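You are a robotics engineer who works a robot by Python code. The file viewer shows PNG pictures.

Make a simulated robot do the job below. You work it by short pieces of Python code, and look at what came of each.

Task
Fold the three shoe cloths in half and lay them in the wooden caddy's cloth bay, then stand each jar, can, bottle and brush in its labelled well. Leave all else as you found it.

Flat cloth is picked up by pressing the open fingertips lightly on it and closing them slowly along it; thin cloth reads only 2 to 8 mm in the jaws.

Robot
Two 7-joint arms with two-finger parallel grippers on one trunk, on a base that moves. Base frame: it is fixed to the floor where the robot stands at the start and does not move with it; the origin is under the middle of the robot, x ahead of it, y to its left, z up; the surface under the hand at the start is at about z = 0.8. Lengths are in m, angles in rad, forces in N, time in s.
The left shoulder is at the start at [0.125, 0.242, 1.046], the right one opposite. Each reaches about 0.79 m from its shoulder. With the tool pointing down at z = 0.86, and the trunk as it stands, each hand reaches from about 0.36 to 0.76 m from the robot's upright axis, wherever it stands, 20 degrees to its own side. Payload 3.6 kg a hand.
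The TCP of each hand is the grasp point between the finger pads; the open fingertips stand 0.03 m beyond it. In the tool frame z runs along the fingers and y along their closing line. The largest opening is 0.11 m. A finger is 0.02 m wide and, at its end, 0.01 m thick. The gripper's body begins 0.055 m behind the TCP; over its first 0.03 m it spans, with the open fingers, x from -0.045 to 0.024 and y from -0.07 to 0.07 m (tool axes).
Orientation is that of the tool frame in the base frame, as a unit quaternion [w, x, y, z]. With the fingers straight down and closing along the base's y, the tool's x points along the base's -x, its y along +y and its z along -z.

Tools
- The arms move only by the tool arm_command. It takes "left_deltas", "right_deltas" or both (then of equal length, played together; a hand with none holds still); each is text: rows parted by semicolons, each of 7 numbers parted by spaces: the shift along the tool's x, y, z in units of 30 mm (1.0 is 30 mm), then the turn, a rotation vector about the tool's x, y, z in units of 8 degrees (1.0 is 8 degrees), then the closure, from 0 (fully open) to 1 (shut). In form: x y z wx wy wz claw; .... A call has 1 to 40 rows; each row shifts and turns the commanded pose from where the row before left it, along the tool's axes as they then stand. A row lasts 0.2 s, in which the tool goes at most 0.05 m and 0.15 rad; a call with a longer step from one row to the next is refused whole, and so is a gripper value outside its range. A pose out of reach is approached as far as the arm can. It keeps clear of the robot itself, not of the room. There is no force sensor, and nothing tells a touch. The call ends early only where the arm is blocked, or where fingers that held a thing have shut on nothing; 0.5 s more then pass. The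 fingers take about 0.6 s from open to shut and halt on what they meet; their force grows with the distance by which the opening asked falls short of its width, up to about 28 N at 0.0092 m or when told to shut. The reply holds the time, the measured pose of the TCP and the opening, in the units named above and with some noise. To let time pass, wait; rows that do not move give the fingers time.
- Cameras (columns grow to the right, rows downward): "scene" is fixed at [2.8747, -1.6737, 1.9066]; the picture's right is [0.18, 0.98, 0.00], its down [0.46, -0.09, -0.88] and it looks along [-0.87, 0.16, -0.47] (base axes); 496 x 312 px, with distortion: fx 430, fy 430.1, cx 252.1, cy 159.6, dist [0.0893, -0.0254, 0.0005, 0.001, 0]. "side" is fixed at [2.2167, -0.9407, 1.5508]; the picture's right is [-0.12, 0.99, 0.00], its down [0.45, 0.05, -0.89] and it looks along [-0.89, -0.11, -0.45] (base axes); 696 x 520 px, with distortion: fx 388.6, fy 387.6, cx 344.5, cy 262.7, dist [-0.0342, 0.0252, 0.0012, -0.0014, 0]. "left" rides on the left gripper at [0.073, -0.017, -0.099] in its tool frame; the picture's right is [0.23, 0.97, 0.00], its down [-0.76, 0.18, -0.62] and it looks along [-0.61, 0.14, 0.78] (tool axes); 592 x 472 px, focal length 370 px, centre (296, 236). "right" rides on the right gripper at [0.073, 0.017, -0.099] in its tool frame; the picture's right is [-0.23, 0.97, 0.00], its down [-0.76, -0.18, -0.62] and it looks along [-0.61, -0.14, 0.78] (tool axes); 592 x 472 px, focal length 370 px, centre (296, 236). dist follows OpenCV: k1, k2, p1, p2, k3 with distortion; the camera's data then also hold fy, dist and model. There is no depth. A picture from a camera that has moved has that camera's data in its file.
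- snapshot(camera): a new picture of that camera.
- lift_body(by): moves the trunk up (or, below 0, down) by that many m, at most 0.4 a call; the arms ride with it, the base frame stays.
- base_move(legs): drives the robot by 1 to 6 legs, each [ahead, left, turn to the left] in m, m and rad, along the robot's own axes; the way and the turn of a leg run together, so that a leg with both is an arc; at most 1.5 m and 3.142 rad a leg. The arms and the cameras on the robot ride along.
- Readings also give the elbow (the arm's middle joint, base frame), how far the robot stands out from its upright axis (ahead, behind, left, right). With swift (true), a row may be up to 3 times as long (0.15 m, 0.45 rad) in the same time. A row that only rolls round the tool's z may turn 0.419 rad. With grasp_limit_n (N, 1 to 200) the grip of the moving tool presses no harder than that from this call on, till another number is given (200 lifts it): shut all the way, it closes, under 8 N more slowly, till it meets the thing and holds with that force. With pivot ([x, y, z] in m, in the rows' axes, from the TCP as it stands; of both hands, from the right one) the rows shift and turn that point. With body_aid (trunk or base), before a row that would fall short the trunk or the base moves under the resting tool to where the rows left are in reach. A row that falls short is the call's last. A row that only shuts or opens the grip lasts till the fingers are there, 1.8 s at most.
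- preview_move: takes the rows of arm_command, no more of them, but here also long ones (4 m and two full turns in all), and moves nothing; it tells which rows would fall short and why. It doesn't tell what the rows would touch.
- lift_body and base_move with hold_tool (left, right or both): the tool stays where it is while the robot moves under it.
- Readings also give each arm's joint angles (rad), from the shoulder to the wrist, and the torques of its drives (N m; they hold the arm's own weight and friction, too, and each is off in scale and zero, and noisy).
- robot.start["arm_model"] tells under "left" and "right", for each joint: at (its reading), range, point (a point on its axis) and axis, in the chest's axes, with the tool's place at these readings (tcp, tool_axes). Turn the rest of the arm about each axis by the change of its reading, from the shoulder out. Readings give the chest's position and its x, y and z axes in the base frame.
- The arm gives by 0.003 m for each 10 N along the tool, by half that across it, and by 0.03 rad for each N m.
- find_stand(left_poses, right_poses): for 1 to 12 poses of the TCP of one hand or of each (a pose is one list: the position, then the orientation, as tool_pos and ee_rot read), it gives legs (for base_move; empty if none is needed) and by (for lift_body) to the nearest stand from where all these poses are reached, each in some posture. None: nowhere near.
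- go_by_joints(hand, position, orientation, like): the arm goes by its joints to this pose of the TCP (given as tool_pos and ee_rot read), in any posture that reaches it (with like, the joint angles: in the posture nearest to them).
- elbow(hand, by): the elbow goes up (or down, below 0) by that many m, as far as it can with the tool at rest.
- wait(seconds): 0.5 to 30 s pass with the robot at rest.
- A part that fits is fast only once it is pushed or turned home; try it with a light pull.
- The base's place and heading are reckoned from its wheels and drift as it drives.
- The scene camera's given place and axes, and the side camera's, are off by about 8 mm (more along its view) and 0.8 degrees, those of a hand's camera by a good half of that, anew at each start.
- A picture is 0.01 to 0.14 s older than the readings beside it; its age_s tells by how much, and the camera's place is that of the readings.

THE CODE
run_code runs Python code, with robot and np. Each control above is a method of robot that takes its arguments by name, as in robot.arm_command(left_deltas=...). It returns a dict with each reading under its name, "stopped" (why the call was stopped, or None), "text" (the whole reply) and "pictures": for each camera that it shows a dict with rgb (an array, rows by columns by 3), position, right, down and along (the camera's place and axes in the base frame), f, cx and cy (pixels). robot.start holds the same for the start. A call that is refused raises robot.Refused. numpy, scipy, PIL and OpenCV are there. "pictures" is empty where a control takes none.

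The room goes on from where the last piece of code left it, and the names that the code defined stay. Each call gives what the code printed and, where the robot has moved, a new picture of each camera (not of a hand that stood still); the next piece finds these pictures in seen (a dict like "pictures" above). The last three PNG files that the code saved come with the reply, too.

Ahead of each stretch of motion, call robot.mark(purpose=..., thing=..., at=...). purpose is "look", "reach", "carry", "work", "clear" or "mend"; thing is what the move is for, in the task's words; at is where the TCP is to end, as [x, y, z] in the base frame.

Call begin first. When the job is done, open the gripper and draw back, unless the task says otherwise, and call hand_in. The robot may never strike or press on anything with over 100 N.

Request:
begin()

```text
The code runs in /workdir/runs/start0.
time: 0.0
left_tool_pos: [0.4083, 0.0117, 0.995]
left_ee_rot: [-0.003, 0.003, 1.0, 0.001]
left_grip_width: 0.1099
left_joint angles: [2.47, 0.274, -1.717, 1.927, 2.644, -1.691, 2.07]
left_joint torques: [11.92, 2.15, 3.6, -3.38, 0.01, -0.02, 0.03]
left_elbow: [0.382, 0.2982, 1.217]
right_tool_pos: [0.4343, -0.3692, 0.9902]
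right_ee_rot: [-0.004, -0.003, 1.0, -0.002]
right_grip_width: 0.1099
right_joint angles: [2.695, 1.302, -2.049, 2.053, 2.69, -2.211, 1.511]
right_joint torques: [8.58, -5.98, 5.2, -3.44, -0.06, 0.07, 0.0]
right_elbow: [0.208, -0.536, 1.1159]
trunk travel left (down, up): [-0.165, 0.598]
robot x, y, heading: [0.0032, -0.0011, -0.001]
stands out: [0.49, 0.27, 0.36, 0.61]
chest position: [0.1063, -0.0001, 1.0518]
chest axes: [[0.9558, 0.0, -0.294], [0.0, 1.0, 0.0002], [0.294, -0.0002, 0.9558]]
at 0 s; pictures: scene, right, left, side
```

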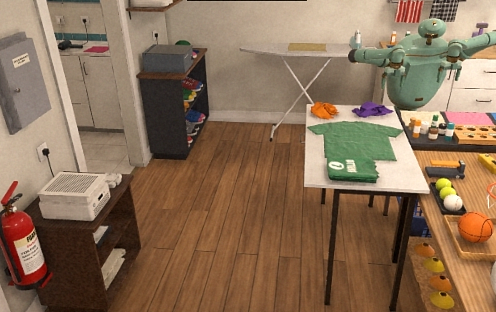

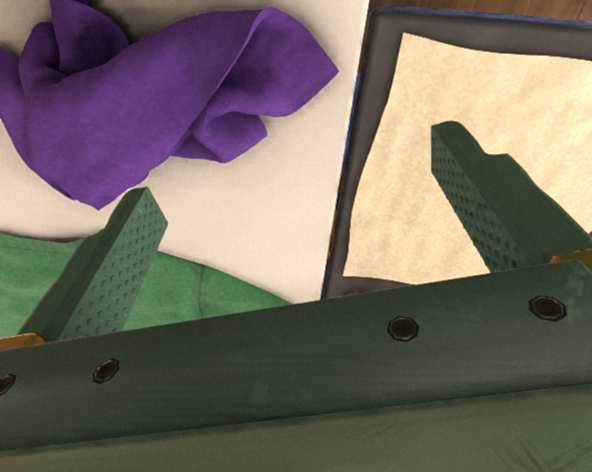

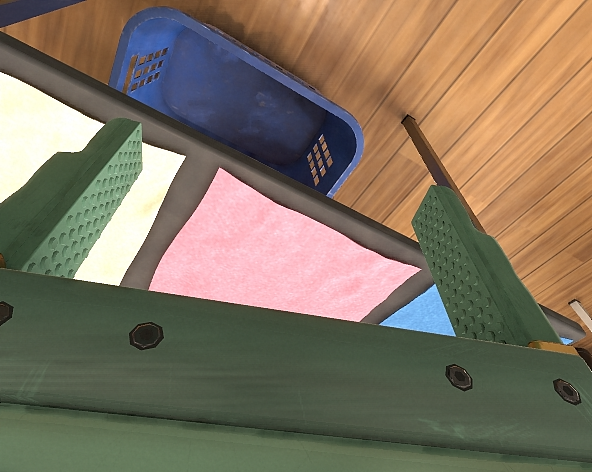

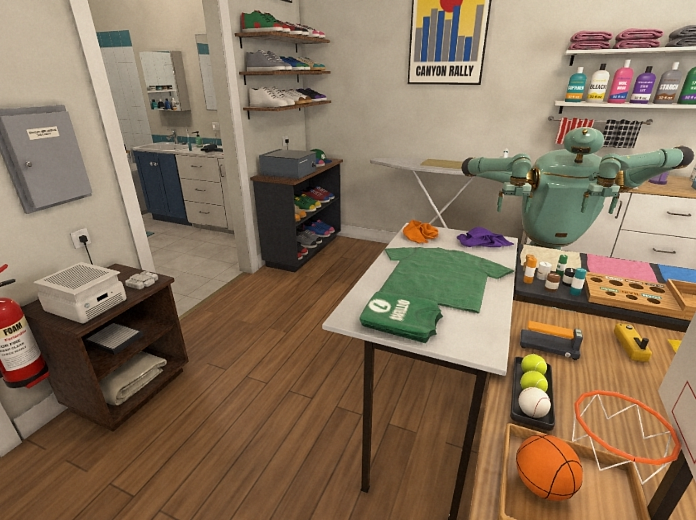

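```python
import cv2, json
from PIL import Image
print(robot.start.keys())
for k,v in robot.start.items():
    if k!='pictures': print(k, v)
P=robot.start['pictures']
for k,v in P.items():
    print(k,{a:b for a,b in v.items() if a!='rgb'})
def crop(rgb,x0,y0,x1,y1,s,name):
    im=Image.fromarray(rgb[y0:y1,x0:x1]).resize((int((x1-x0)*s),int((y1-y0)*s)),Image.LANCZOS); im.save(name)
crop(P['side']['rgb'],500,225,696,345,6,'a.png')
crop(P['scene']['rgb'],390,90,496,170,9,'b.png')
```

```text
dict_keys(['stopped', 'text', 'time', 'left_tool_pos', 'left_ee_rot', 'left_grip_width', 'left_joint angles', 'left_joint torques', 'left_elbow', 'right_tool_pos', 'right_ee_rot', 'right_grip_width', 'right_joint angles', 'right_joint torques', 'right_elbow', 'trunk travel left (down, up)', 'robot x, y, heading', 'stands out', 'chest position', 'chest axes', 'pictures', 'arm_model'])
stopped None
text time: 0.0
left_tool_pos: [0.4083, 0.0117, 0.995]
left_ee_rot: [-0.003, 0.003, 1.0, 0.001]
left_grip_width: 0.1099
left_joint angles: [2.47, 0.274, -1.717, 1.927, 2.644, -1.691, 2.07]
left_joint torques: [11.92, 2.15, 3.6, -3.38, 0.01, -0.02, 0.03]
left_elbow: [0.382, 0.2982, 1.217]
right_tool_pos: [0.4343, -0.3692, 0.9902]
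right_ee_rot: [-0.004, -0.003, 1.0, -0.002]
right_grip_width: 0.1099
right_joint angles: [2.695, 1.302, -2.049, 2.053, 2.69, -2.211, 1.511]
right_joint torques: [8.58, -5.98, 5.2, -3.44, -0.06, 0.07, 0.0]
right_elbow: [0.208, -0.536, 1.1159]
trunk travel left (down, up): [-0.165, 0.598]
robot x, y, heading: [0.0032, -0.0011, -0.001]
stands out: [0.49, 0.27, 0.36, 0.61]
chest position: [0.1063, -0.0001, 1.0518]
chest axes: [[0.9558, 0.0, -0.294], [0.0, 1.0, 0.0002], [0.294, -0.0002, 0.9558]]
time 0.0
left_tool_pos [0.4083, 0.0117, 0.995]
left_ee_rot [-0.003, 0.003, 1.0, 0.001]
left_grip_width 0.1099
left_joint angles [2.47, 0.274, -1.717, 1.927, 2.644, -1.691, 2.07]
left_joint torques [11.92, 2.15, 3.6, -3.38, 0.01, -0.02, 0.03]
left_elbow [0.382, 0.2982, 1.217]
right_tool_pos [0.4343, -0.3692, 0.9902]
right_ee_rot [-0.004, -0.003, 1.0, -0.002]
right_grip_width 0.1099
right_joint angles [2.695, 1.302, -2.049, 2.053, 2.69, -2.211, 1.511]
right_joint torques [8.58, -5.98, 5.2, -3.44, -0.06, 0.07, 0.0]
right_elbow [0.208, -0.536, 1.1159]
trunk travel left (down, up) [-0.165, 0.598]
robot x, y, heading [0.0032, -0.0011, -0.001]
stands out [0.49, 0.27, 0.36, 0.61]
chest position [0.1063, -0.0001, 1.0518]
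chest axes [[0.9558, 0.0, -0.294], [0.0, 1.0, 0.0002], [0.294, -0.0002, 0.9558]]
arm_model {'left': {'at': [2.46877, 0.27349, -1.7181, 1.92632, 2.64435, -1.69087, 2.07031], 'range': [[-1.15192, 2.96706], [-0.40143, 2.56563], [-2.56563, 2.56563], [0.03491, 2.51327], [-2.86234, 2.86234], [-2.86234, 2.86234], [-3.00197, 3.00197]], 'point': [[0.0193, 0.1739, 0.0001], [0.0193, 0.2419, 0.0001], [0.0754, 0.2672, 0.0706], [0.2146, 0.2984, 0.2386], [0.2389, 0.2052, 0.2464], [0.2496, 0.0119, 0.2167], [0.2656, 0.012, 0.164]], 'axis': [[0.0, -1.0, 0.0002], [-0.7825, 0.0001, 0.6227], [-0.5995, -0.2702, -0.7533], [0.7493, 0.1412, -0.647], [-0.055, 0.9869, 0.1517], [-0.8704, 0.4184, 0.2596], [-0.2895, -0.0008, 0.9572]], 'slides': [False, False, False, False, False, False, False], 'tcp': [0.3046, 0.0121, 0.0348], 'tool_axes': [[-0.9572, 0.0053, -0.2895], [0.0048, 1.0, 0.0023], [0.2895, 0.0008, -0.9572]]}, 'right': {'at': [2.69531, 1.30236, -2.04919, 2.05303, 2.68938, -2.2122, 1.51076], 'range': [[-1.15192, 2.96706], [-0.40143, 2.56563], [-2.56563, 2.56563], [0.03491, 2.51327], [-2.86234, 2.86234], [-2.86234, 2.86234], [-3.00197, 3.00197]], 'point': [[0.0193, -0.1735, 0.0002], [0.0193, -0.2415, 0.0002], [0.03, -0.3318, 0.0226], [0.0778, -0.5355, 0.0916], [0.1505, -0.4968, 0.1422], [0.2762, -0.3684, 0.22], [0.2921, -0.3686, 0.1673]], 'axis': [[0.0, -1.0, 0.0002], [0.9023, -0.0001, -0.4311], [0.1143, -0.9642, 0.2395], [-0.6096, 0.1223, 0.7832], [0.642, 0.6557, 0.3974], [0.9719, -0.0492, -0.2303], [0.2875, -0.0038, -0.9578]], 'slides': [False, False, False, False, False, False, False], 'tcp': [0.3309, -0.3691, 0.038], 'tool_axes': [[-0.9578, -0.0054, -0.2875], [-0.0041, 1.0, -0.0052], [0.2875, -0.0038, -0.9578]]}}
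scene {'position': array([ 2.8747, -1.6737,  1.9066]), 'right': array([0.1828, 0.9831, 0.    ]), 'down': array([ 0.4601, -0.0856, -0.8837]), 'along': array([-0.8688,  0.1616, -0.468 ]), 'f': 430.0, 'cx': 252.1, 'cy': 159.6, 'fy': 430.1, 'dist': array([ 0.0893, -0.0254,  0.0005,  0.001 ,  0.    ]), 'model': 'radial', 'age_s': 0.091}
right {'position': array([ 0.3621, -0.3527,  1.0897]), 'right': array([ 0.222,  0.975, -0.005]), 'down': array([ 0.7669, -0.1715,  0.6184]), 'along': array([ 0.6022, -0.141 , -0.7859]), 'f': 370.0, 'cx': 296.0, 'cy': 236.0, 'age_s': 0.085}
left {'position': array([ 0.335 , -0.006 ,  1.0934]), 'right': array([-0.2221,  0.975 ,  0.0024]), 'down': array([0.7657, 0.1728, 0.6196]), 'along': array([ 0.6038,  0.1395, -0.7849]), 'f': 370.0, 'cx': 296.0, 'cy': 236.0, 'age_s': 0.073}
side {'position': array([ 2.2167, -0.9407,  1.5508]), 'right': array([-0.1188,  0.9929,  0.    ]), 'down': array([ 0.4473,  0.0535, -0.8928]), 'along': array([-0.8865, -0.1061, -0.4504]), 'f': 388.6, 'cx': 344.5, 'cy': 262.7, 'fy': 387.6, 'dist': array([-0.0342,  0.0252,  0.0012, -0.0014,  0.    ]), 'model': 'radial', 'age_s': 0.064}
at 0 s; pictures: a.png, b.png
```

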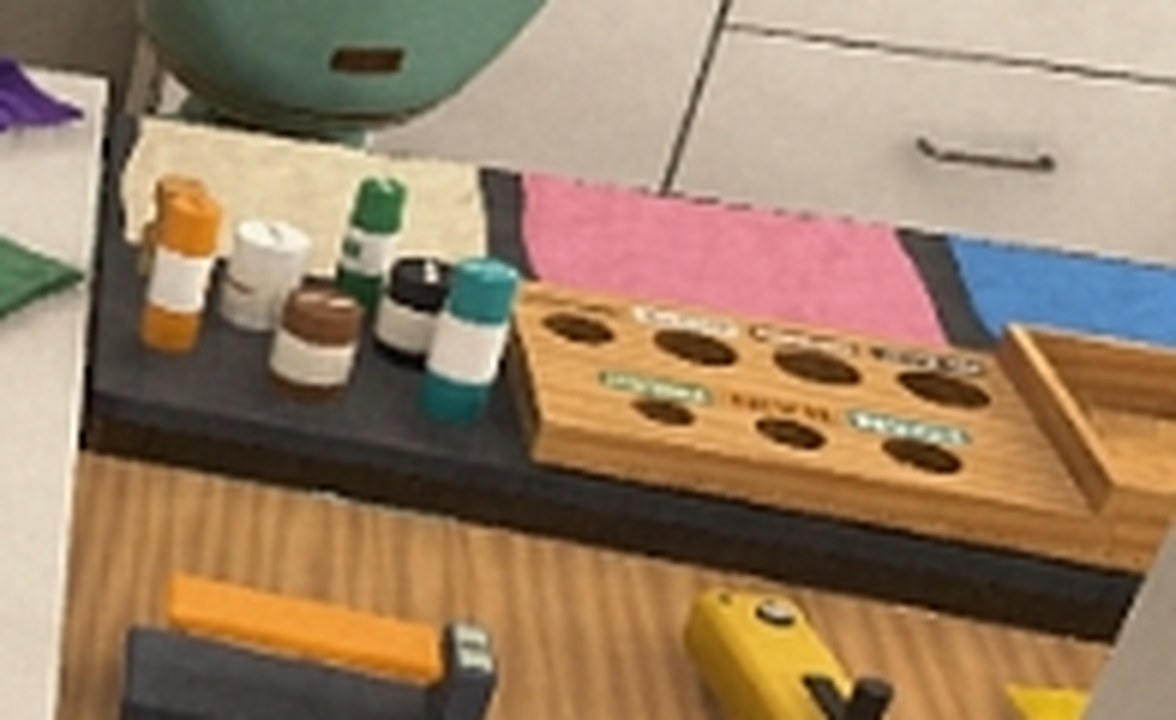

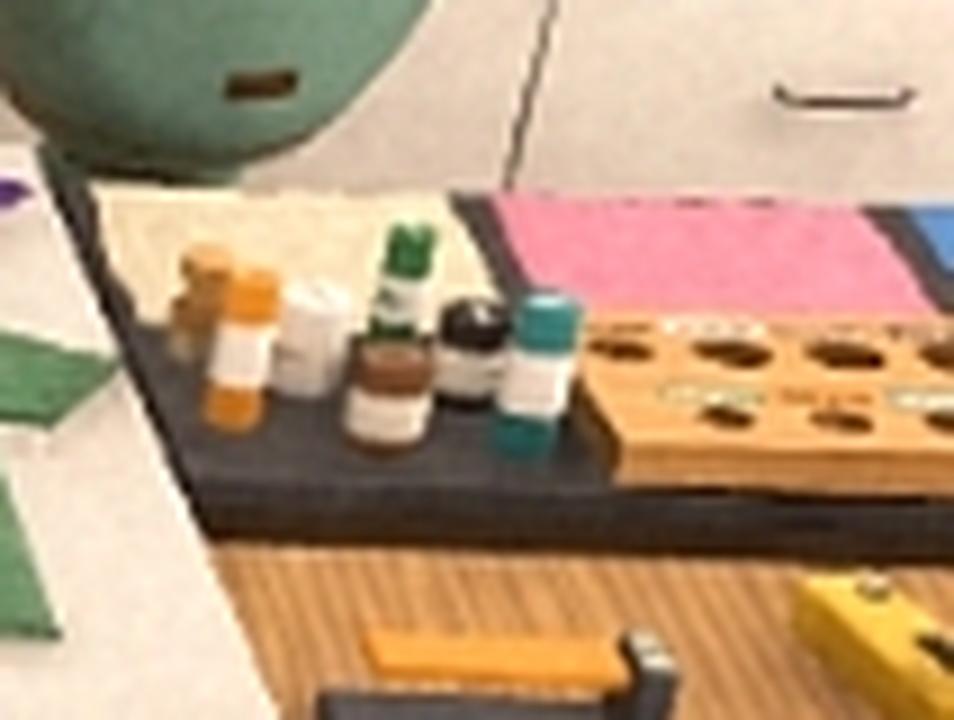

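```python
from scipy.spatial.transform import Rotation as Rot
def ray(c,u,v):
    K=np.array([[c['f'],0,c['cx']],[0,c.get('fy',c['f']),c['cy']],[0,0,1.]])
    d=c.get('dist',None)
    if d is not None:
        p=cv2.undistortPoints(np.array([[[u,v]]],float),K,np.array(d,float))[0,0]
    else: p=((u-c['cx'])/c['f'],(v-c['cy'])/c['f'])
    r=np.array(c['right'])*p[0]+np.array(c['down'])*p[1]+np.array(c['along'])
    return np.array(c['position']),r/np.linalg.norm(r)
def onz(c,u,v,z):
    o,r=ray(c,u,v); return o+r*(z-o[2])/r[2]
def proj(c,p):
    p=np.atleast_2d(np.array(p,float))-np.array(c['position'])
    q=np.stack([p@np.array(c['right']),p@np.array(c['down']),p@np.array(c['along'])],1)
    K=np.array([[c['f'],0,c['cx']],[0,c.get('fy',c['f']),c['cy']],[0,0,1.]])
    d=np.array(c.get('dist',np.zeros(5)),float)
    return cv2.projectPoints(q.reshape(-1,1,3),np.zeros(3),np.zeros(3),K,d)[0].reshape(-1,2)
def tri(obs):
    A=np.zeros((3,3));b=np.zeros(3);R=[]
    for c,u,v in obs:
        o,r=ray(c,u,v);M=np.eye(3)-np.outer(r,r);A+=M;b+=M@o;R.append((o,M))
    p=np.linalg.solve(A,b)
    return p,[float(np.linalg.norm(M@(p-o))) for o,M in R]
np.set_printoptions(precision=4,suppress=True,linewidth=160)
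S=P['side'];C=P['scene'];L=P['left'];Rr=P['right']
sd=lambda x,y:(S,500+x/6-.5,225+y/6-.5)
sc=lambda x,y:(C,390+x/9-.5,90+y/9-.5)
print('pink near-right',tri([sd(523,175),sc(497,193),(L,219,168)]))
print('pink near-left',tri([sd(897,228),sc(862,208),(L,421,268)]))
print('cream near-left',tri([sd(480,168),sc(447,193),(L,185,155)]))
print('cream near-right',tri([sd(143,118),sc(92,183),(Rr,403,33)]))
print('blue near-right',tri([sd(947,236),sc(905,207),(L,436,284)]))
for z in (0.78,0.8):
  print(z)
  for n,c in dict(p1=(L,219,168),p2=(L,421,268),p3=(L,149,289),p4=(L,361,321),c1=(L,185,155),c2=(L,120,284),c3=(Rr,403,33),c4=(Rr,343,275),b=(L,436,284),cs=sd(143,118),p1s=sd(523,175),p2s=sd(897,228),pfar=sd(945,345),pfar2=sd(540,282),mat=sd(85,395)).items(): print(n,onz(*c,z))
for n,a,b in [('w1',(578,328),(622,349)),('w2',(696,347),(735,352)),('w3',(817,366),(846,355)),('w5',(663,410),(728,416)),('w6',(790,433),(843,420)),('caddy',(540,425),(622,448)),('caddyb',(532,460),(612,482)),('teal',(487,270),(553,300)),('green',(382,187),(412,233)),('orange',(190,205),(253,278)),('brown',(323,300),(395,350))]:
    print(n,tri([sd(*a),sc(*b)]))
```

```text
pink near-right (array([ 0.5038, -0.0134,  0.829 ]), [0.03555251647684698, 0.05379263652859851, 0.026996415982634876])
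pink near-left (array([0.5832, 0.2098, 0.8243]), [0.02475666715237634, 0.05739893232497958, 0.03369362979941528])
cream near-left (array([ 0.4954, -0.0424,  0.8299]), [0.0357185552424015, 0.05013878552844137, 0.02422068619148968])
cream near-right (array([ 0.4324, -0.2767,  0.8295]), [0.03393200863276234, 0.05083961841953334, 0.02463930903222789])
blue near-right (array([0.5984, 0.2331, 0.8277]), [0.024812030258233187, 0.0565710507236811, 0.032701416884297216])
0.78
p1 [ 0.5125 -0.0392  0.78  ]
p2 [0.5903 0.2016 0.78  ]
p3 [ 0.6954 -0.1063  0.78  ]
p4 [0.6965 0.1651 0.78  ]
c1 [ 0.506  -0.0709  0.78  ]
c2 [ 0.6942 -0.1401  0.78  ]
c3 [ 0.4296 -0.2881  0.78  ]
c4 [ 0.6675 -0.3678  0.78  ]
b [0.6108 0.2304 0.78  ]
cs [ 0.393  -0.2742  0.78  ]
p1s [ 0.4695 -0.0078  0.78  ]
p2s [0.5325 0.2322 0.78  ]
pfar [0.7191 0.1609 0.78  ]
pfar2 [ 0.6565 -0.0741  0.78  ]
mat [ 0.8579 -0.4413  0.78  ]
0.8
p1 [ 0.5012 -0.037   0.8   ]
p2 [0.574  0.1883 0.8   ]
p3 [ 0.6724 -0.0999  0.8   ]
p4 [0.6734 0.1541 0.8   ]
c1 [ 0.4951 -0.0668  0.8   ]
c2 [ 0.6713 -0.1315  0.8   ]
c3 [ 0.4253 -0.2923  0.8   ]
c4 [ 0.6477 -0.3668  0.8   ]
b [0.5932 0.2154 0.8   ]
cs [ 0.4403 -0.2915  0.8   ]
p1s [ 0.5149 -0.0321  0.8   ]
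p2s [0.5762 0.2018 0.8   ]
pfar [0.758  0.1324 0.8   ]
pfar2 [ 0.697  -0.0966  0.8   ]
mat [ 0.8931 -0.4542  0.8   ]
w1 (array([ 1.1637, -0.3404,  1.0323]), [0.0226954104908777, 0.02269541049087779])
w2 (array([ 1.2259, -0.3243,  1.0571]), [0.02178649127428727, 0.021786491274287195])
w3 (array([ 1.2899, -0.3151,  1.0835]), [0.020724076931120963, 0.020724076931121303])
w5 (array([ 1.2832, -0.3649,  1.0528]), [0.01953037406225608, 0.01953037406225593])
w6 (array([ 1.3467, -0.3548,  1.0798]), [0.018489153573907458, 0.018489153573907617])
caddy (array([ 1.2518, -0.3942,  1.0236]), [0.0191804774087826, 0.01918047740878269])
caddyb (array([ 1.2472, -0.3907,  1.0021]), [0.019004724019780577, 0.019004724019780657])
teal (array([ 1.1655, -0.3896,  1.0634]), [0.02435477749617065, 0.02435477749617054])
green (array([ 1.0084, -0.3711,  1.0354]), [0.02643199503645118, 0.026431995036451404])
orange (array([ 1.0309, -0.4771,  1.0274]), [0.024869552444977606, 0.024869552444977388])
brown (array([ 1.1143, -0.4368,  1.0166]), [0.024466152389989924, 0.024466152389989903])
at 0 s; pictures: none, as the robot has not moved
```

```python
def ortho(c,z,x0,x1,y0,y1,res=0.001,ang=0.0,grid=0.05):
    # picture: up = +x(table fwd), left = +y
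    xs=np.arange(x1,x0,-res); ys=np.arange(y1,y0,-res)
    X,Y=np.meshgrid(xs,ys,indexing='ij')
    ca,sa=np.cos(ang),np.sin(ang)
    p=np.stack([ca*X-sa*Y,sa*X+ca*Y,np.full_like(X,z)],-1).reshape(-1,3)-np.array(c['position'])
    q=np.stack([p@np.array(c['right']),p@np.array(c['down']),p@np.array(c['along'])],1)
    bad=q[:,2]<0.02
    a=q[:,0]/q[:,2];b=q[:,1]/q[:,2]
    if 'dist' in c and c['dist'] is not None:
        k1,k2,p1,p2,k3=c['dist'];r2=a*a+b*b;k=1+k1*r2+k2*r2*r2+k3*r2**3
        a,b=a*k+2*p1*a*b+p2*(r2+2*a*a),b*k+p1*(r2+2*b*b)+2*p2*a*b
        bad|=r2>2
    u=a*c['f']+c['cx'];v=b*c.get('fy',c['f'])+c['cy'];u[bad]=-10
    im=cv2.remap(np.ascontiguousarray(c['rgb']),u.reshape(X.shape).astype(np.float32),v.reshape(X.shape).astype(np.float32),cv2.INTER_CUBIC)
    if grid:
        ov=im.copy()
        for gx in np.arange(np.ceil(x0/grid),np.floor(x1/grid)+1)*grid:
            r=int(round((x1-gx)/res));cv2.line(ov,(0,r),(im.shape[1],r),(0,255,255),1)
        for gy in np.arange(np.ceil(y0/grid),np.floor(y1/grid)+1)*grid:
            r=int(round((y1-gy)/res));cv2.line(ov,(r,0),(r,im.shape[0]),(0,255,255),1)
        im=cv2.addWeighted(ov,0.35,im,0.65,0)
        for gx in np.arange(np.ceil(x0/grid),np.floor(x1/grid)+1)*grid:
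            r=int(round((x1-gx)/res));cv2.putText(im,'%.2f'%gx,(2,r-2),0,0.4,(255,0,0),1)
        for gy in np.arange(np.ceil(y0/grid),np.floor(y1/grid)+1)*grid:
            r=int(round((y1-gy)/res));cv2.putText(im,'%.2f'%gy,(r+2,12),0,0.4,(255,0,0),1)
    return im
def save(im,n): Image.fromarray(im).save(n)
A0=np.radians(-18)
save(ortho(S,0.8,0.3,1.1,-0.35,0.85,0.001,A0),'a.png')
save(ortho(L,0.8,0.3,1.1,-0.35,0.85,0.001,A0),'b.png')
save(ortho(Rr,0.8,0.3,1.1,-0.35,0.85,0.001,A0),'c.png')
```

```text
at 0 s; pictures: a.png, b.png, c.png
```

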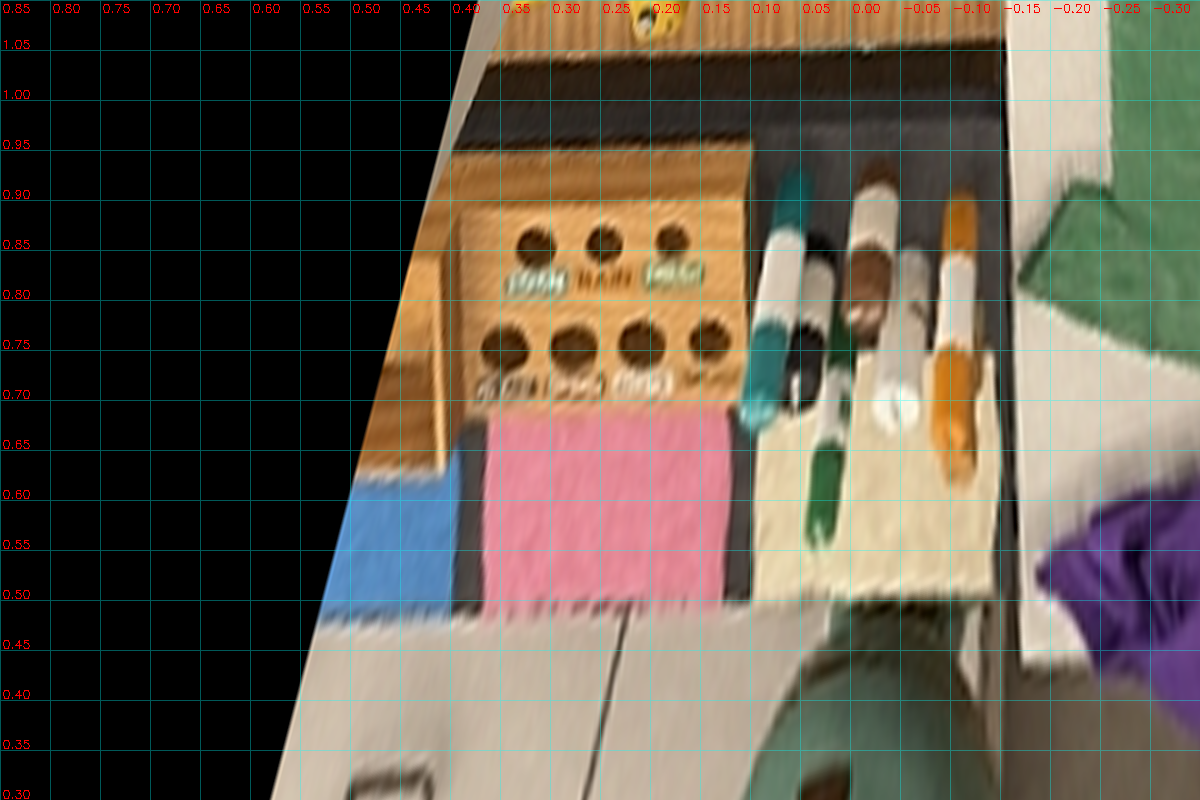

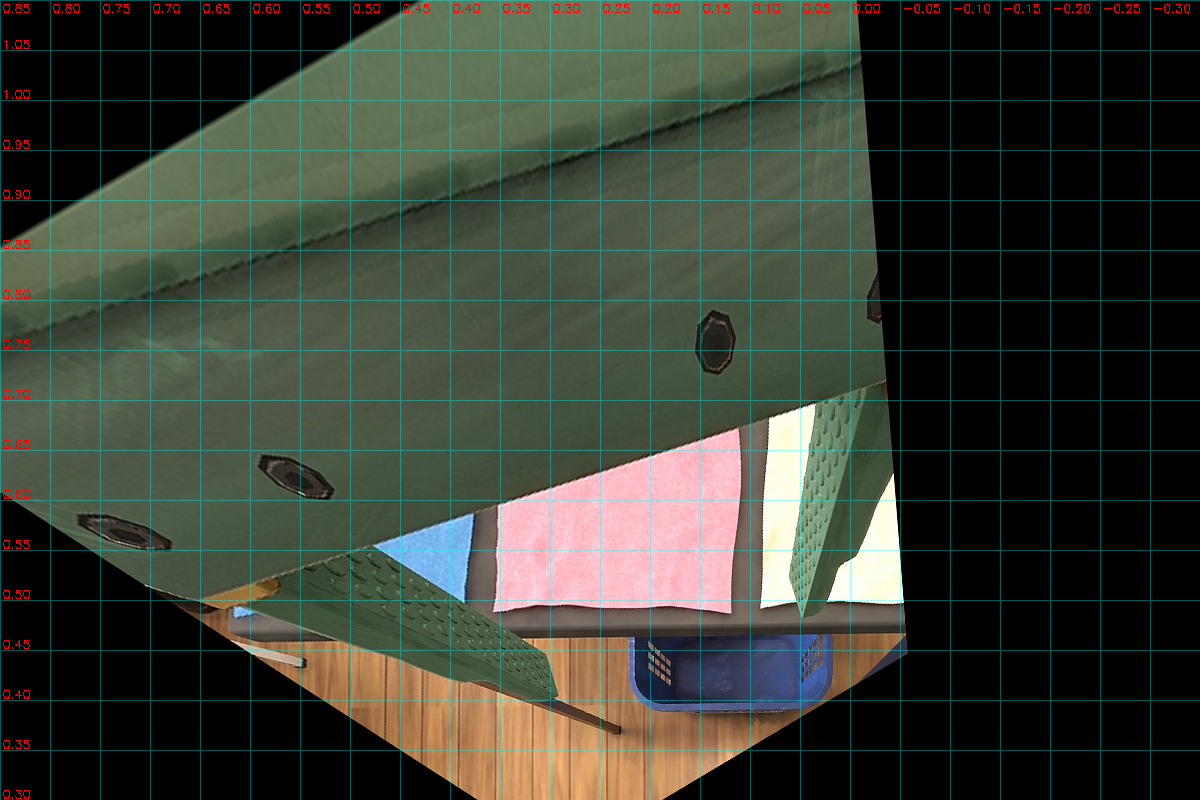

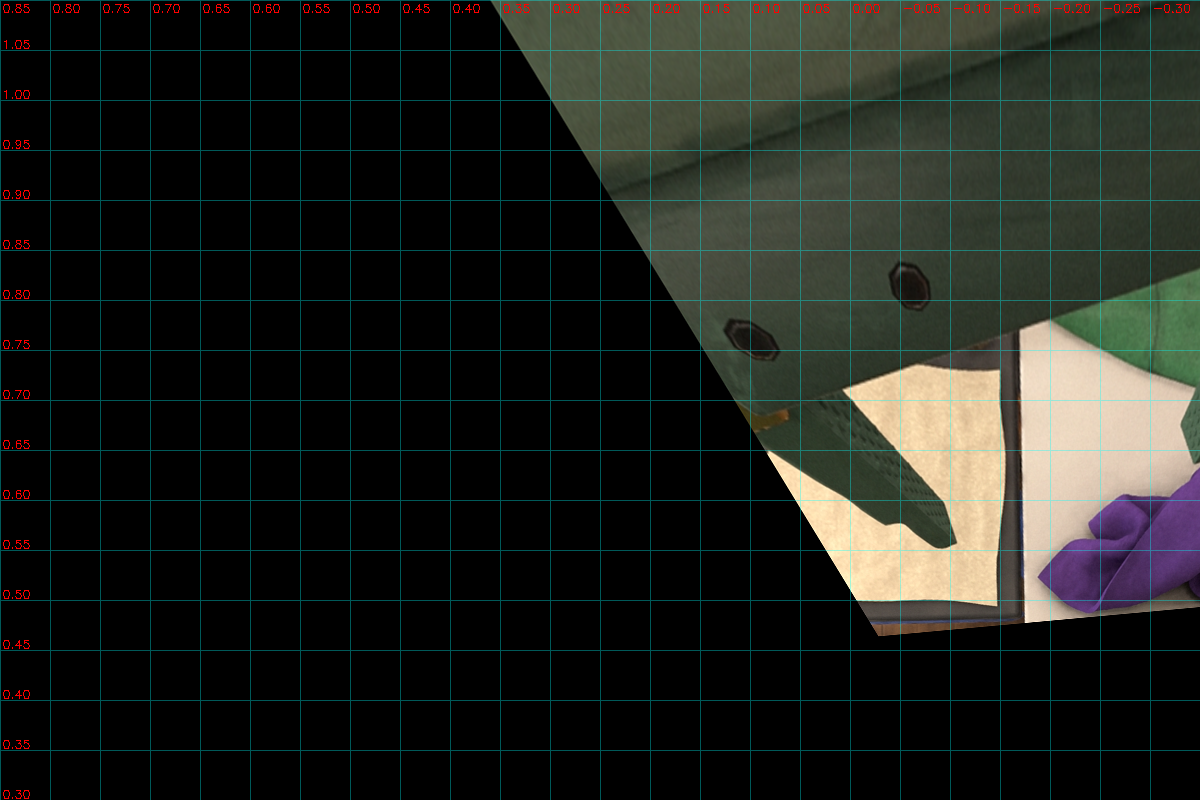

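```python
def ony(c,u,v,y):
    o,r=ray(c,u,v); return o+r*(y-o[1])/r[1]
print('belly plate',ony(S,561,235,0), ony(C,390+262/9,90+85/9,0))
crop(S['rgb'],450,110,696,300,5,'a.png')
crop(C['rgb'],340,0,496,280,4,'b.png')
crop(L['rgb'],400,100,592,400,4,'c.png')
print([m for m in dir(robot) if not m.startswith('_')])
```

```text
belly plate [0.1526 0.     0.7435] [0.2484 0.     0.8525]
['Refused', 'start']
at 0 s; pictures: a.png, b.png, c.png
```

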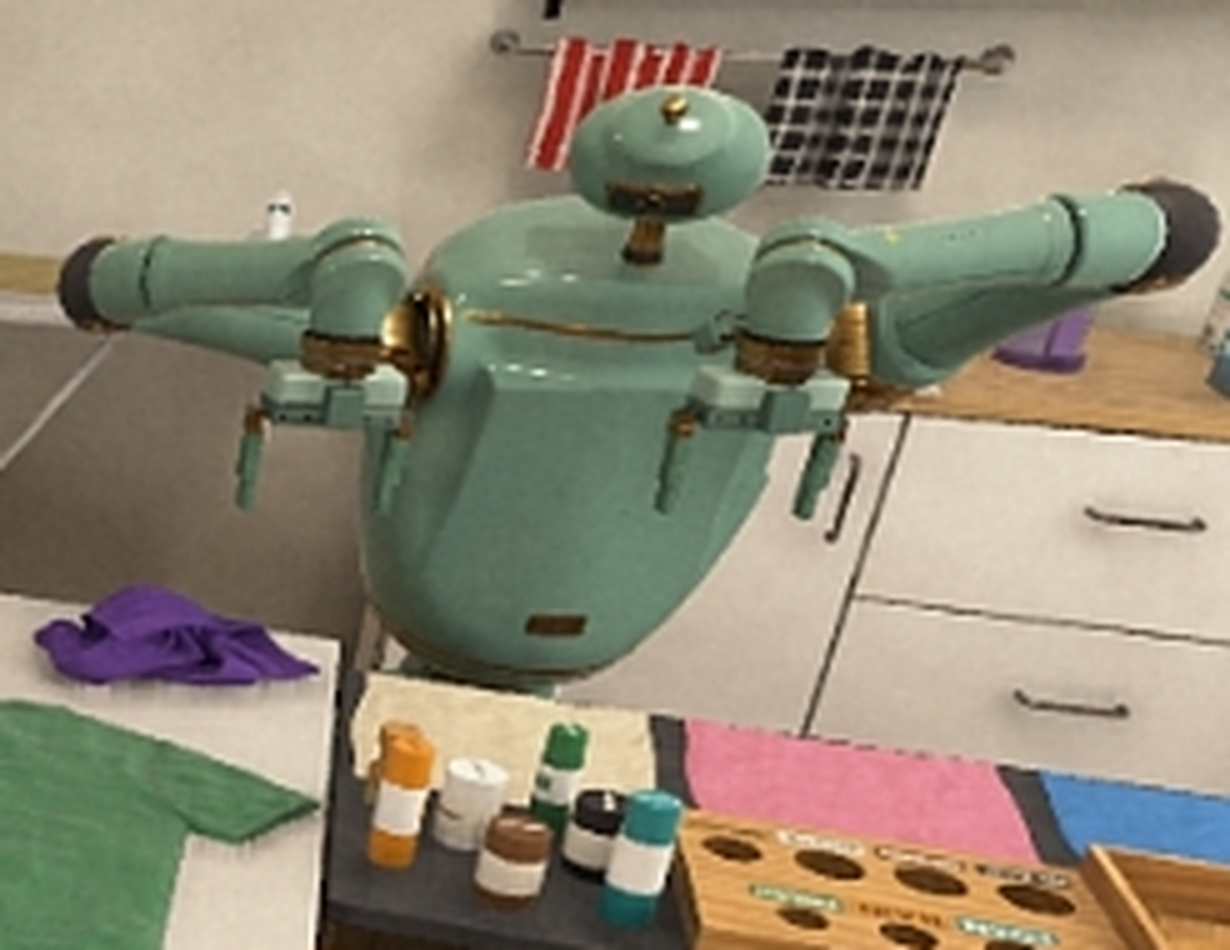

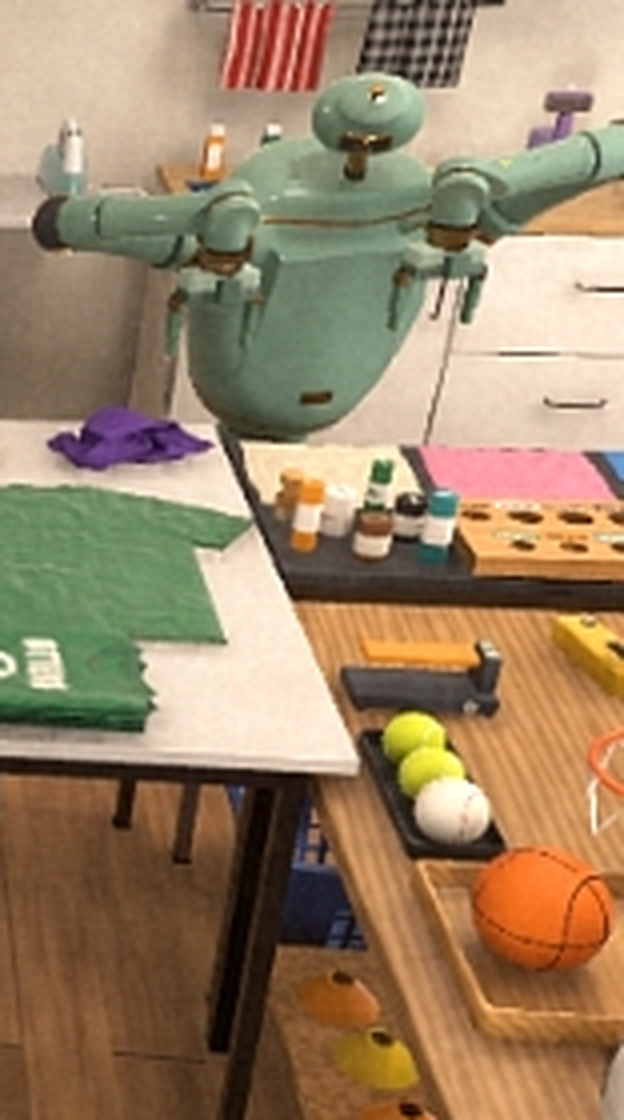

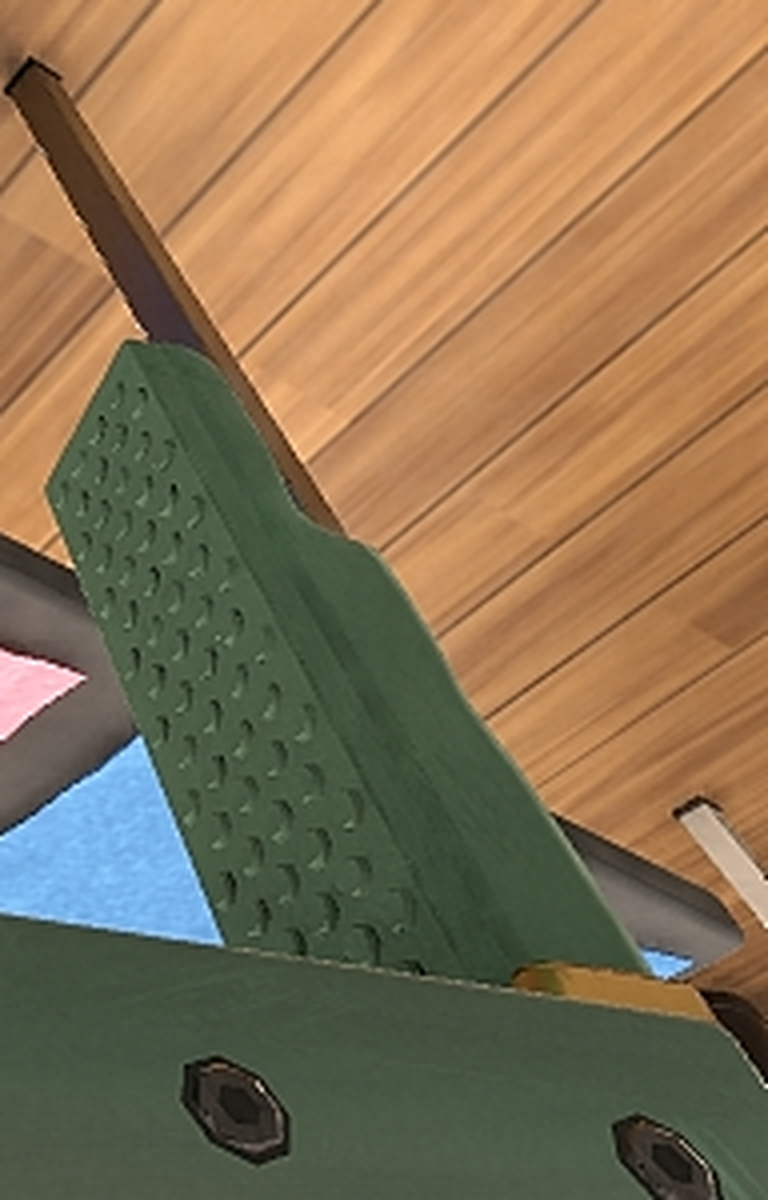

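```python
from scipy.spatial.transform import Slerp
from scipy.interpolate import PchipInterpolator
st=dict(robot.start)
def Rq(q): return Rot.from_quat([q[1],q[2],q[3],q[0]])
def qR(R):
    q=R.as_quat(); return [float(q[3]),float(q[0]),float(q[1]),float(q[2])]
RT=Rot.from_euler('z',A0)
def W(u,v,z): return RT.apply([u,v,z])
def T(p): return RT.inv().apply(p)
def meas(h): return np.array(st[h+'_tool_pos']),Rq(st[h+'_ee_rot'])
cmd={h:[*meas(h),0.11] for h in('left','right')}
def resync(hs=('left','right')):
    for h in hs: cmd[h][0],cmd[h][1]=meas(h)
DOWN=Rot.from_matrix(np.diag([-1.,1,-1]))
def ori(yaw=0,tilt=0,frame=None,side=0):
    # yaw about vertical (deg) from the default pose; tilt: fingers lean toward +u (deg); side: fingers lean toward +v
    F=RT if frame is None else frame
    return F*Rot.from_euler('x',side,degrees=True)*Rot.from_euler('y',-tilt,degrees=True)*Rot.from_euler('z',yaw,degrees=True)*DOWN
def sample(start,wps):
    # wps: (pos,R,width,nrows); smooth monotone interpolation through them
    ts=np.cumsum([0]+[w[3] for w in wps]).astype(float)
    ps=np.array([start[0]]+[w[0] for w in wps]); Rs=Rot.concatenate([start[1]]+[w[1] for w in wps]); gs=[start[2]]+[w[2] for w in wps]
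    tt=np.arange(1,ts[-1]+1)
    pp=PchipInterpolator(ts,T(ps))(tt) if len(wps)>1 else T(ps[0])+np.outer(tt/ts[-1],T(ps[1]-ps[0]))
    return [(RT.apply(p),r,g) for p,r,g in zip(pp,Slerp(ts,Rs)(tt),np.interp(tt,ts,gs))]
def rows(start,seq):
    p,R=start[0],start[1];out=[];mx=[0,0]
    for q,Q,g in seq:
        d=R.inv().apply(q-p);w=(R.inv()*Q).as_rotvec()
        mx=[max(mx[0],np.linalg.norm(d)),max(mx[1],np.linalg.norm(w))]
        out.append(' '.join('%.4f'%x for x in [*(d/0.03),*(w/np.radians(8)),float(np.clip(1-g/0.11,0,1))]));p,R=q,Q
    return '; '.join(out),mx
def report():
    for h in('left','right'):
        p,R=meas(h)
        print(h,'uvz',T(p),'err',T(p-cmd[h][0]),'rot err',np.round(RT.inv().apply((R*cmd[h][1].inv()).as_rotvec()),3),'w',st[h+'_grip_width'],'\n   q',st[h+'_joint angles'],'tq',st[h+'_joint torques'],'elb',T(st[h+'_elbow']))
    b=st['robot x, y, heading'];print('t',st['time'],'base uv',T([b[0],b[1],0])[:2],'hd',np.degrees(b[2]),'chest',T(st['chest position']),'stopped',st['stopped'],'out',st['stands out'])
shots=[]
def upd(r):
    st.update({k:v for k,v in r.items() if k!='pictures'})
def go(left=None,right=None,preview=False,quiet=False,**kw):
    a={};seqs={}
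    for h,w in(('left',left),('right',right)):
        if w is None: continue
        seqs[h]=sample(cmd[h],w); a[h+'_deltas'],mx=rows(cmd[h],seqs[h])
        if preview or mx[0]>0.0499 or mx[1]>0.1499: print(h,'rows',len(seqs[h]),'max step',np.round(mx,3))
    if preview:
        r=robot.preview_move(**a); print(r['text'] if isinstance(r,dict) else r); return r
    r=robot.arm_command(**a,**kw); upd(r)
    for h in seqs: cmd[h]=list(seqs[h][-1])
    if r['stopped']: print('STOPPED',r['text'])
    if not quiet: report()
    return r
def snap(*cams):
    out=[]
    for c in cams:
        r=robot.snapshot(camera=c); out.append(r['pictures'][c])
    return out if len(out)>1 else out[0]
def mark(purpose,thing,at): robot.mark(purpose=purpose,thing=thing,at=[float(x) for x in at])
I0=Rot.identity()
wl=[(np.array([0.49,0.065,1.0]),ori(-90,0,I0),0.046,12)]
wr=[(np.array([0.49,-0.125,1.0]),ori(90,0,I0),0.046,12)]
r=go(wl,wr,preview=True)
```

```text
left rows 12 max step [0.008 0.13 ]
right rows 12 max step [0.021 0.13 ]
every row is in reach
at 0 s; pictures: scene, side
```

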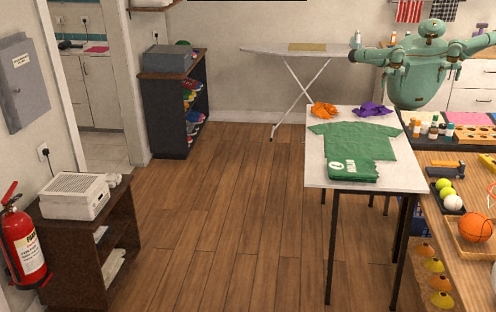

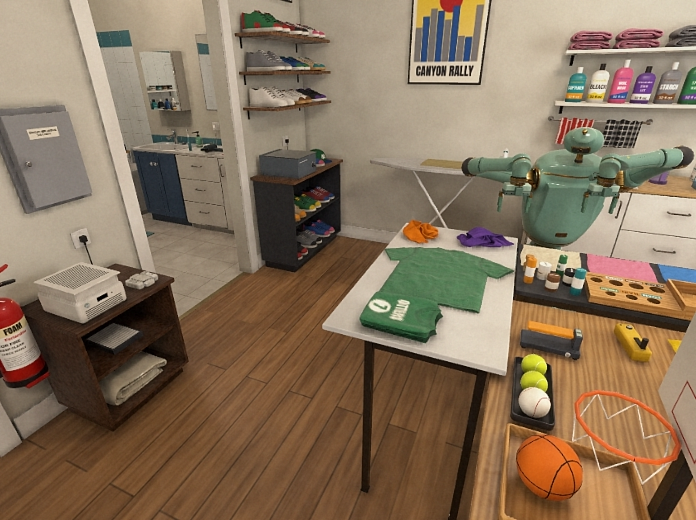

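```python
mark('reach','cream shoe cloth',W(0.612,0.055,0.83))
wl=[(np.array([0.49,0.045,1.0]),ori(-90,0,I0),0.046,12)]
wr=[(np.array([0.49,-0.135,1.0]),ori(90,0,I0),0.046,12)]
r=go(wl,wr)
```

```text
left uvz [0.4523 0.1937 1.0001] err [ 0.0002 -0.0005  0.0001] rot err [-0.    -0.004 -0.   ] w 0.0455 
   q [2.094, 0.335, -1.382, 1.712, 2.625, -2.248, 0.66] tq [13.98, 1.6, 4.3, -1.35, -0.11, 0.04, 0.08] elb [0.3015 0.4313 1.1191]
right uvz [0.508  0.0227 1.    ] err [ 0.0003 -0.0003  0.    ] rot err [ 0.001  0.002 -0.003] w 0.0459 
   q [2.229, 0.616, -1.55, 1.855, 2.641, -2.103, 0.419] tq [13.97, -0.02, 5.68, -3.44, -0.11, 0.17, 0.05] elb [ 0.4834 -0.2614  1.1431]
t 3.0 base uv [ 0.0034 -0.0001] hd -0.057295779513082325 chest [0.1011 0.0326 1.0518] stopped None out [0.55, 0.27, 0.38, 0.46]
at 3 s; pictures: scene, right, left, side
```

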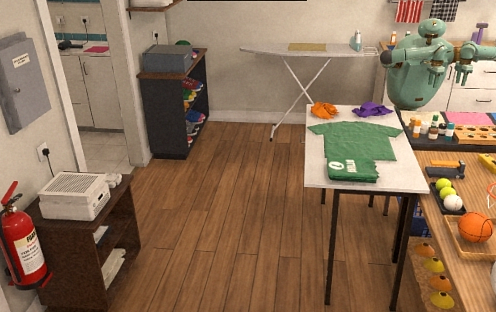

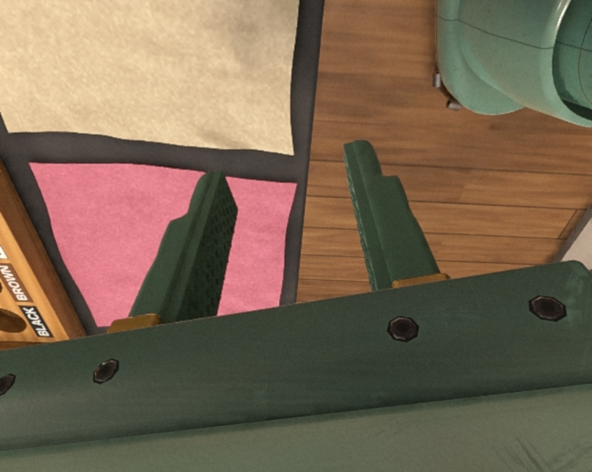

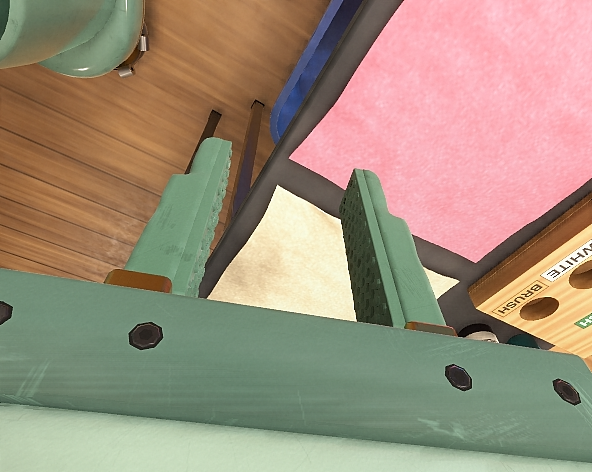

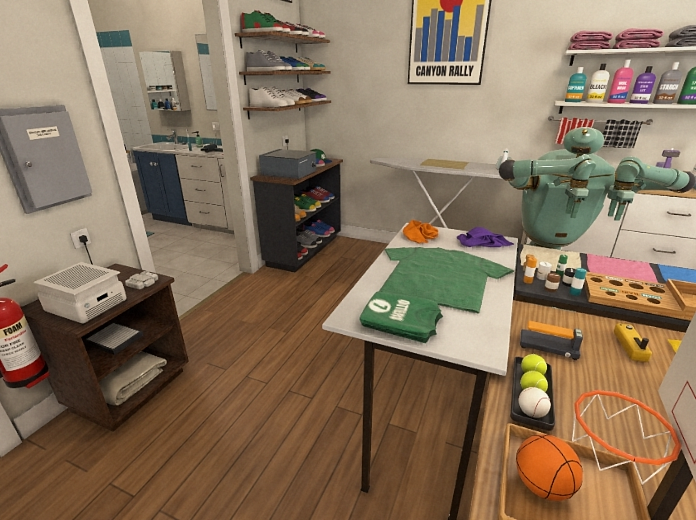

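```python
L1=seen['left'];R1=seen['right']
for n,o in dict(pinkNR=[(L1,289,158),(R1,297,183),(L,219,168)],creamNL=[(L1,277,184),(R1,294,155),(L,185,155)],pinkFR=[(L1,475,263),(R1,29,163)],creamFL=[(L1,459,281),(R1,8,132)]).items():
    p,e=tri(o);print(n,T(p),np.round(e,4))
print('base front',onz(L1,147,45,0.05),onz(L1,147,45,0.2),onz(R1,434,80,0.05),onz(R1,437,30,0.2), onz(L1,130,74,0.03))
print('legs',T(onz(L1,258,102,0)),T(onz(L1,215,112,0)),T(onz(L,409,117,0)),T(onz(L,574,301,0)))
print('basket',T(onz(L1,275,110,0.25)),T(onz(L1,275,110,0.4)))
save(ortho(L1,0.8,0.3,1.1,-0.35,0.85,0.001,A0),'b.png')
save(ortho(R1,0.8,0.3,1.1,-0.35,0.85,0.001,A0),'c.png')
```

```text
pinkNR [0.4933 0.1229 0.793 ] [0.0048 0.0066 0.0029]
creamNL [0.4975 0.0933 0.7929] [0.0051 0.0079 0.0043]
pinkFR [0.7356 0.1206 0.7973] [0.0047 0.0047]
creamFL [0.7413 0.0914 0.7984] [0.0052 0.0052]
base front [ 0.1528 -0.1748  0.05  ] [ 0.1985 -0.133   0.2   ] [0.1759 0.1668 0.05  ] [0.2118 0.0087 0.2   ] [ 0.1003 -0.265   0.03  ]
legs [ 0.5148 -0.1183  0.    ] [ 0.4183 -0.2113  0.    ] [0.4957 0.6009 0.    ] [0.7496 1.776  0.    ]
basket [ 0.5336 -0.0288  0.25  ] [0.5122 0.0218 0.4   ]
at 3 s; pictures: b.png, c.png
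```

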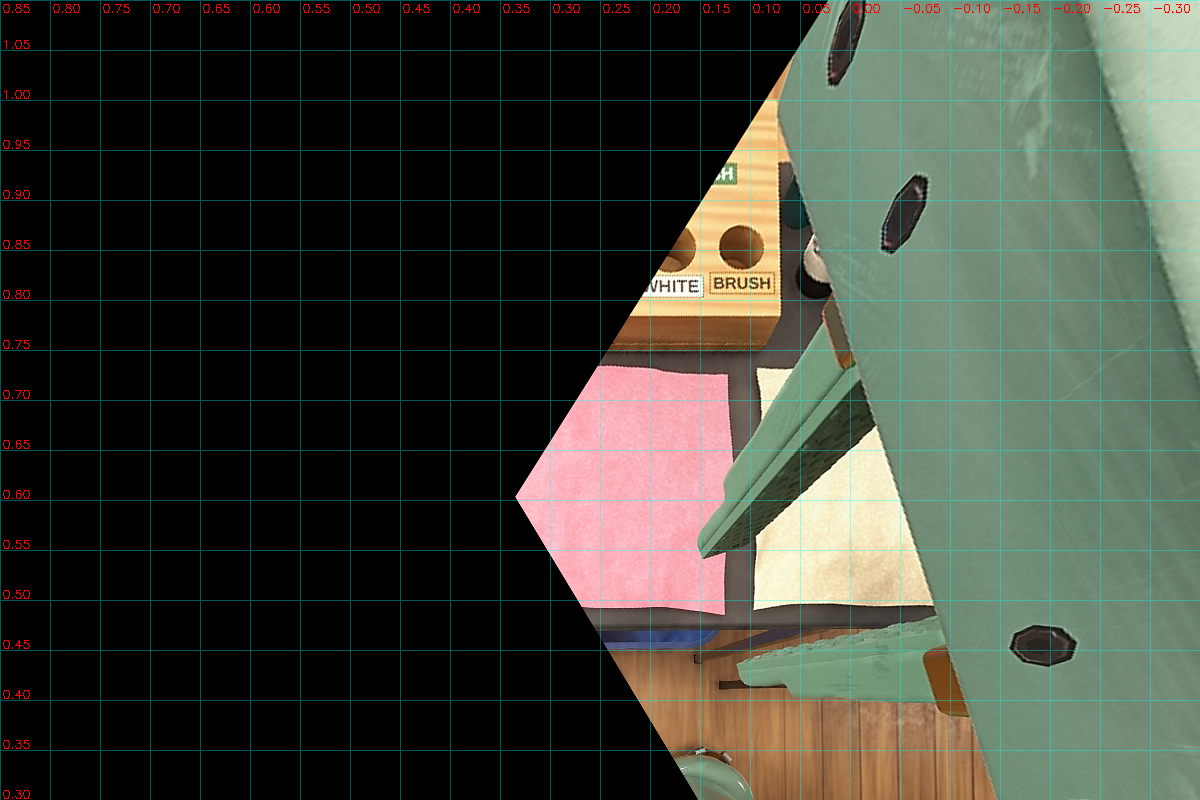

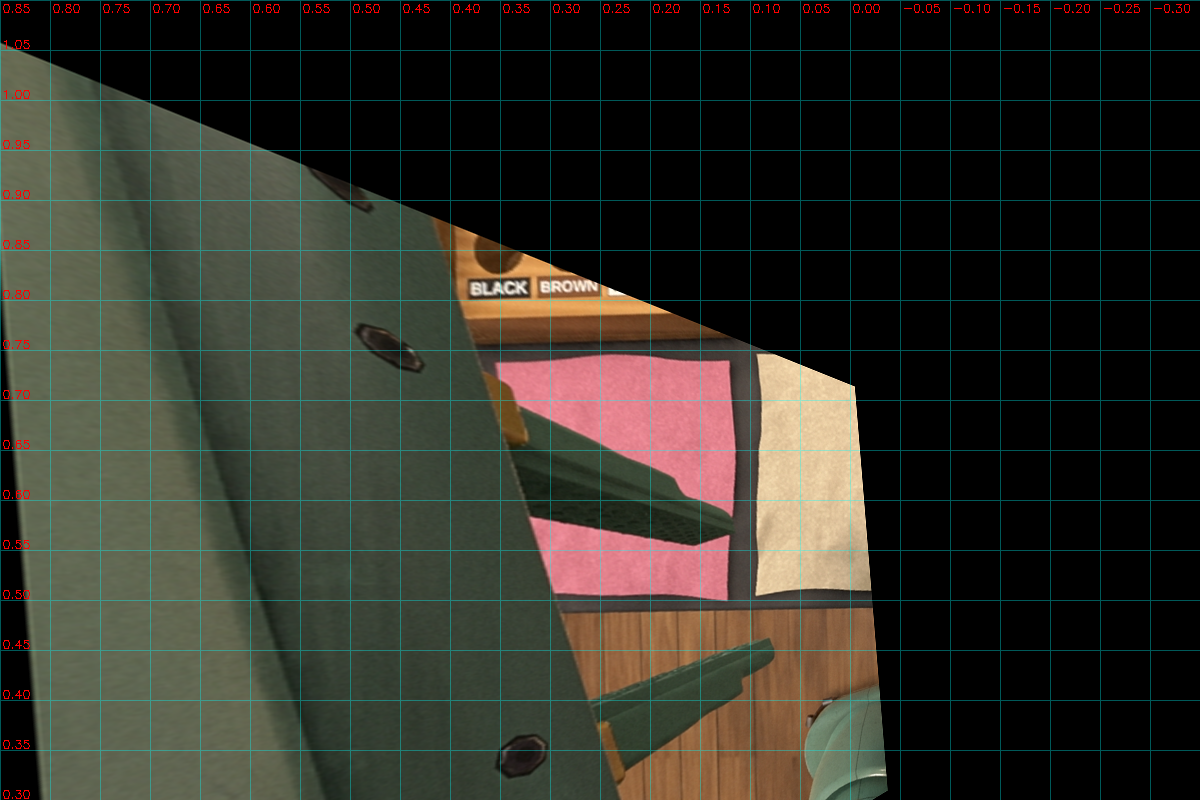

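```python
views=[]
def keep(h,c,tag):
    views.append(dict(h=h,c=c,tag=tag,p=meas(h)[0],R=meas(h)[1],w=st[h+'_grip_width'],base=list(st['robot x, y, heading'])))
V={}
V['L0']=dict(h='left',c=L,p=np.array(robot.start['left_tool_pos']),R=Rq(robot.start['left_ee_rot']),w=0.1099,stand=0)
V['R0']=dict(h='right',c=Rr,p=np.array(robot.start['right_tool_pos']),R=Rq(robot.start['right_ee_rot']),w=0.1099,stand=0)
stand=0
def keep(tag,c,h=None):
    h=h or ('left' if tag[0]=='L' else 'right')
    V[tag]=dict(h=h,c=c,p=meas(h)[0],R=meas(h)[1],w=st[h+'_grip_width'],stand=stand)
keep('L1',L1);keep('R1',R1)
def drive(legs,**kw):
    global stand
    r=robot.base_move(legs=legs,**kw);upd(r);resync();stand+=1
    if r['stopped']: print(r['text'])
    report();return r
r=drive([[0.125,0.0,float(A0)]])
```

```text
left uvz [0.6115 0.0675 0.9999] err [0. 0. 0.] rot err [0. 0. 0.] w 0.0455 
   q [2.094, 0.339, -1.384, 1.714, 2.625, -2.246, 0.661] tq [13.82, 1.17, 4.57, -1.14, -0.1, 0.02, 0.02] elb [0.5404 0.3396 1.1188]
right uvz [ 0.6117 -0.1132  1.0001] err [0. 0. 0.] rot err [0. 0. 0.] w 0.0459 
   q [2.229, 0.618, -1.55, 1.862, 2.635, -2.103, 0.421] tq [14.28, -0.86, 5.25, -3.6, -0.14, 0.04, 0.03] elb [ 0.5011 -0.3775  1.143 ]
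t 5.7 base uv [0.1239 0.0167] hd -17.8189874285686 chest [0.228  0.0208 1.0519] stopped None out [0.55, 0.3, 0.38, 0.46]
at 6 s; pictures: scene, right, left, side
```

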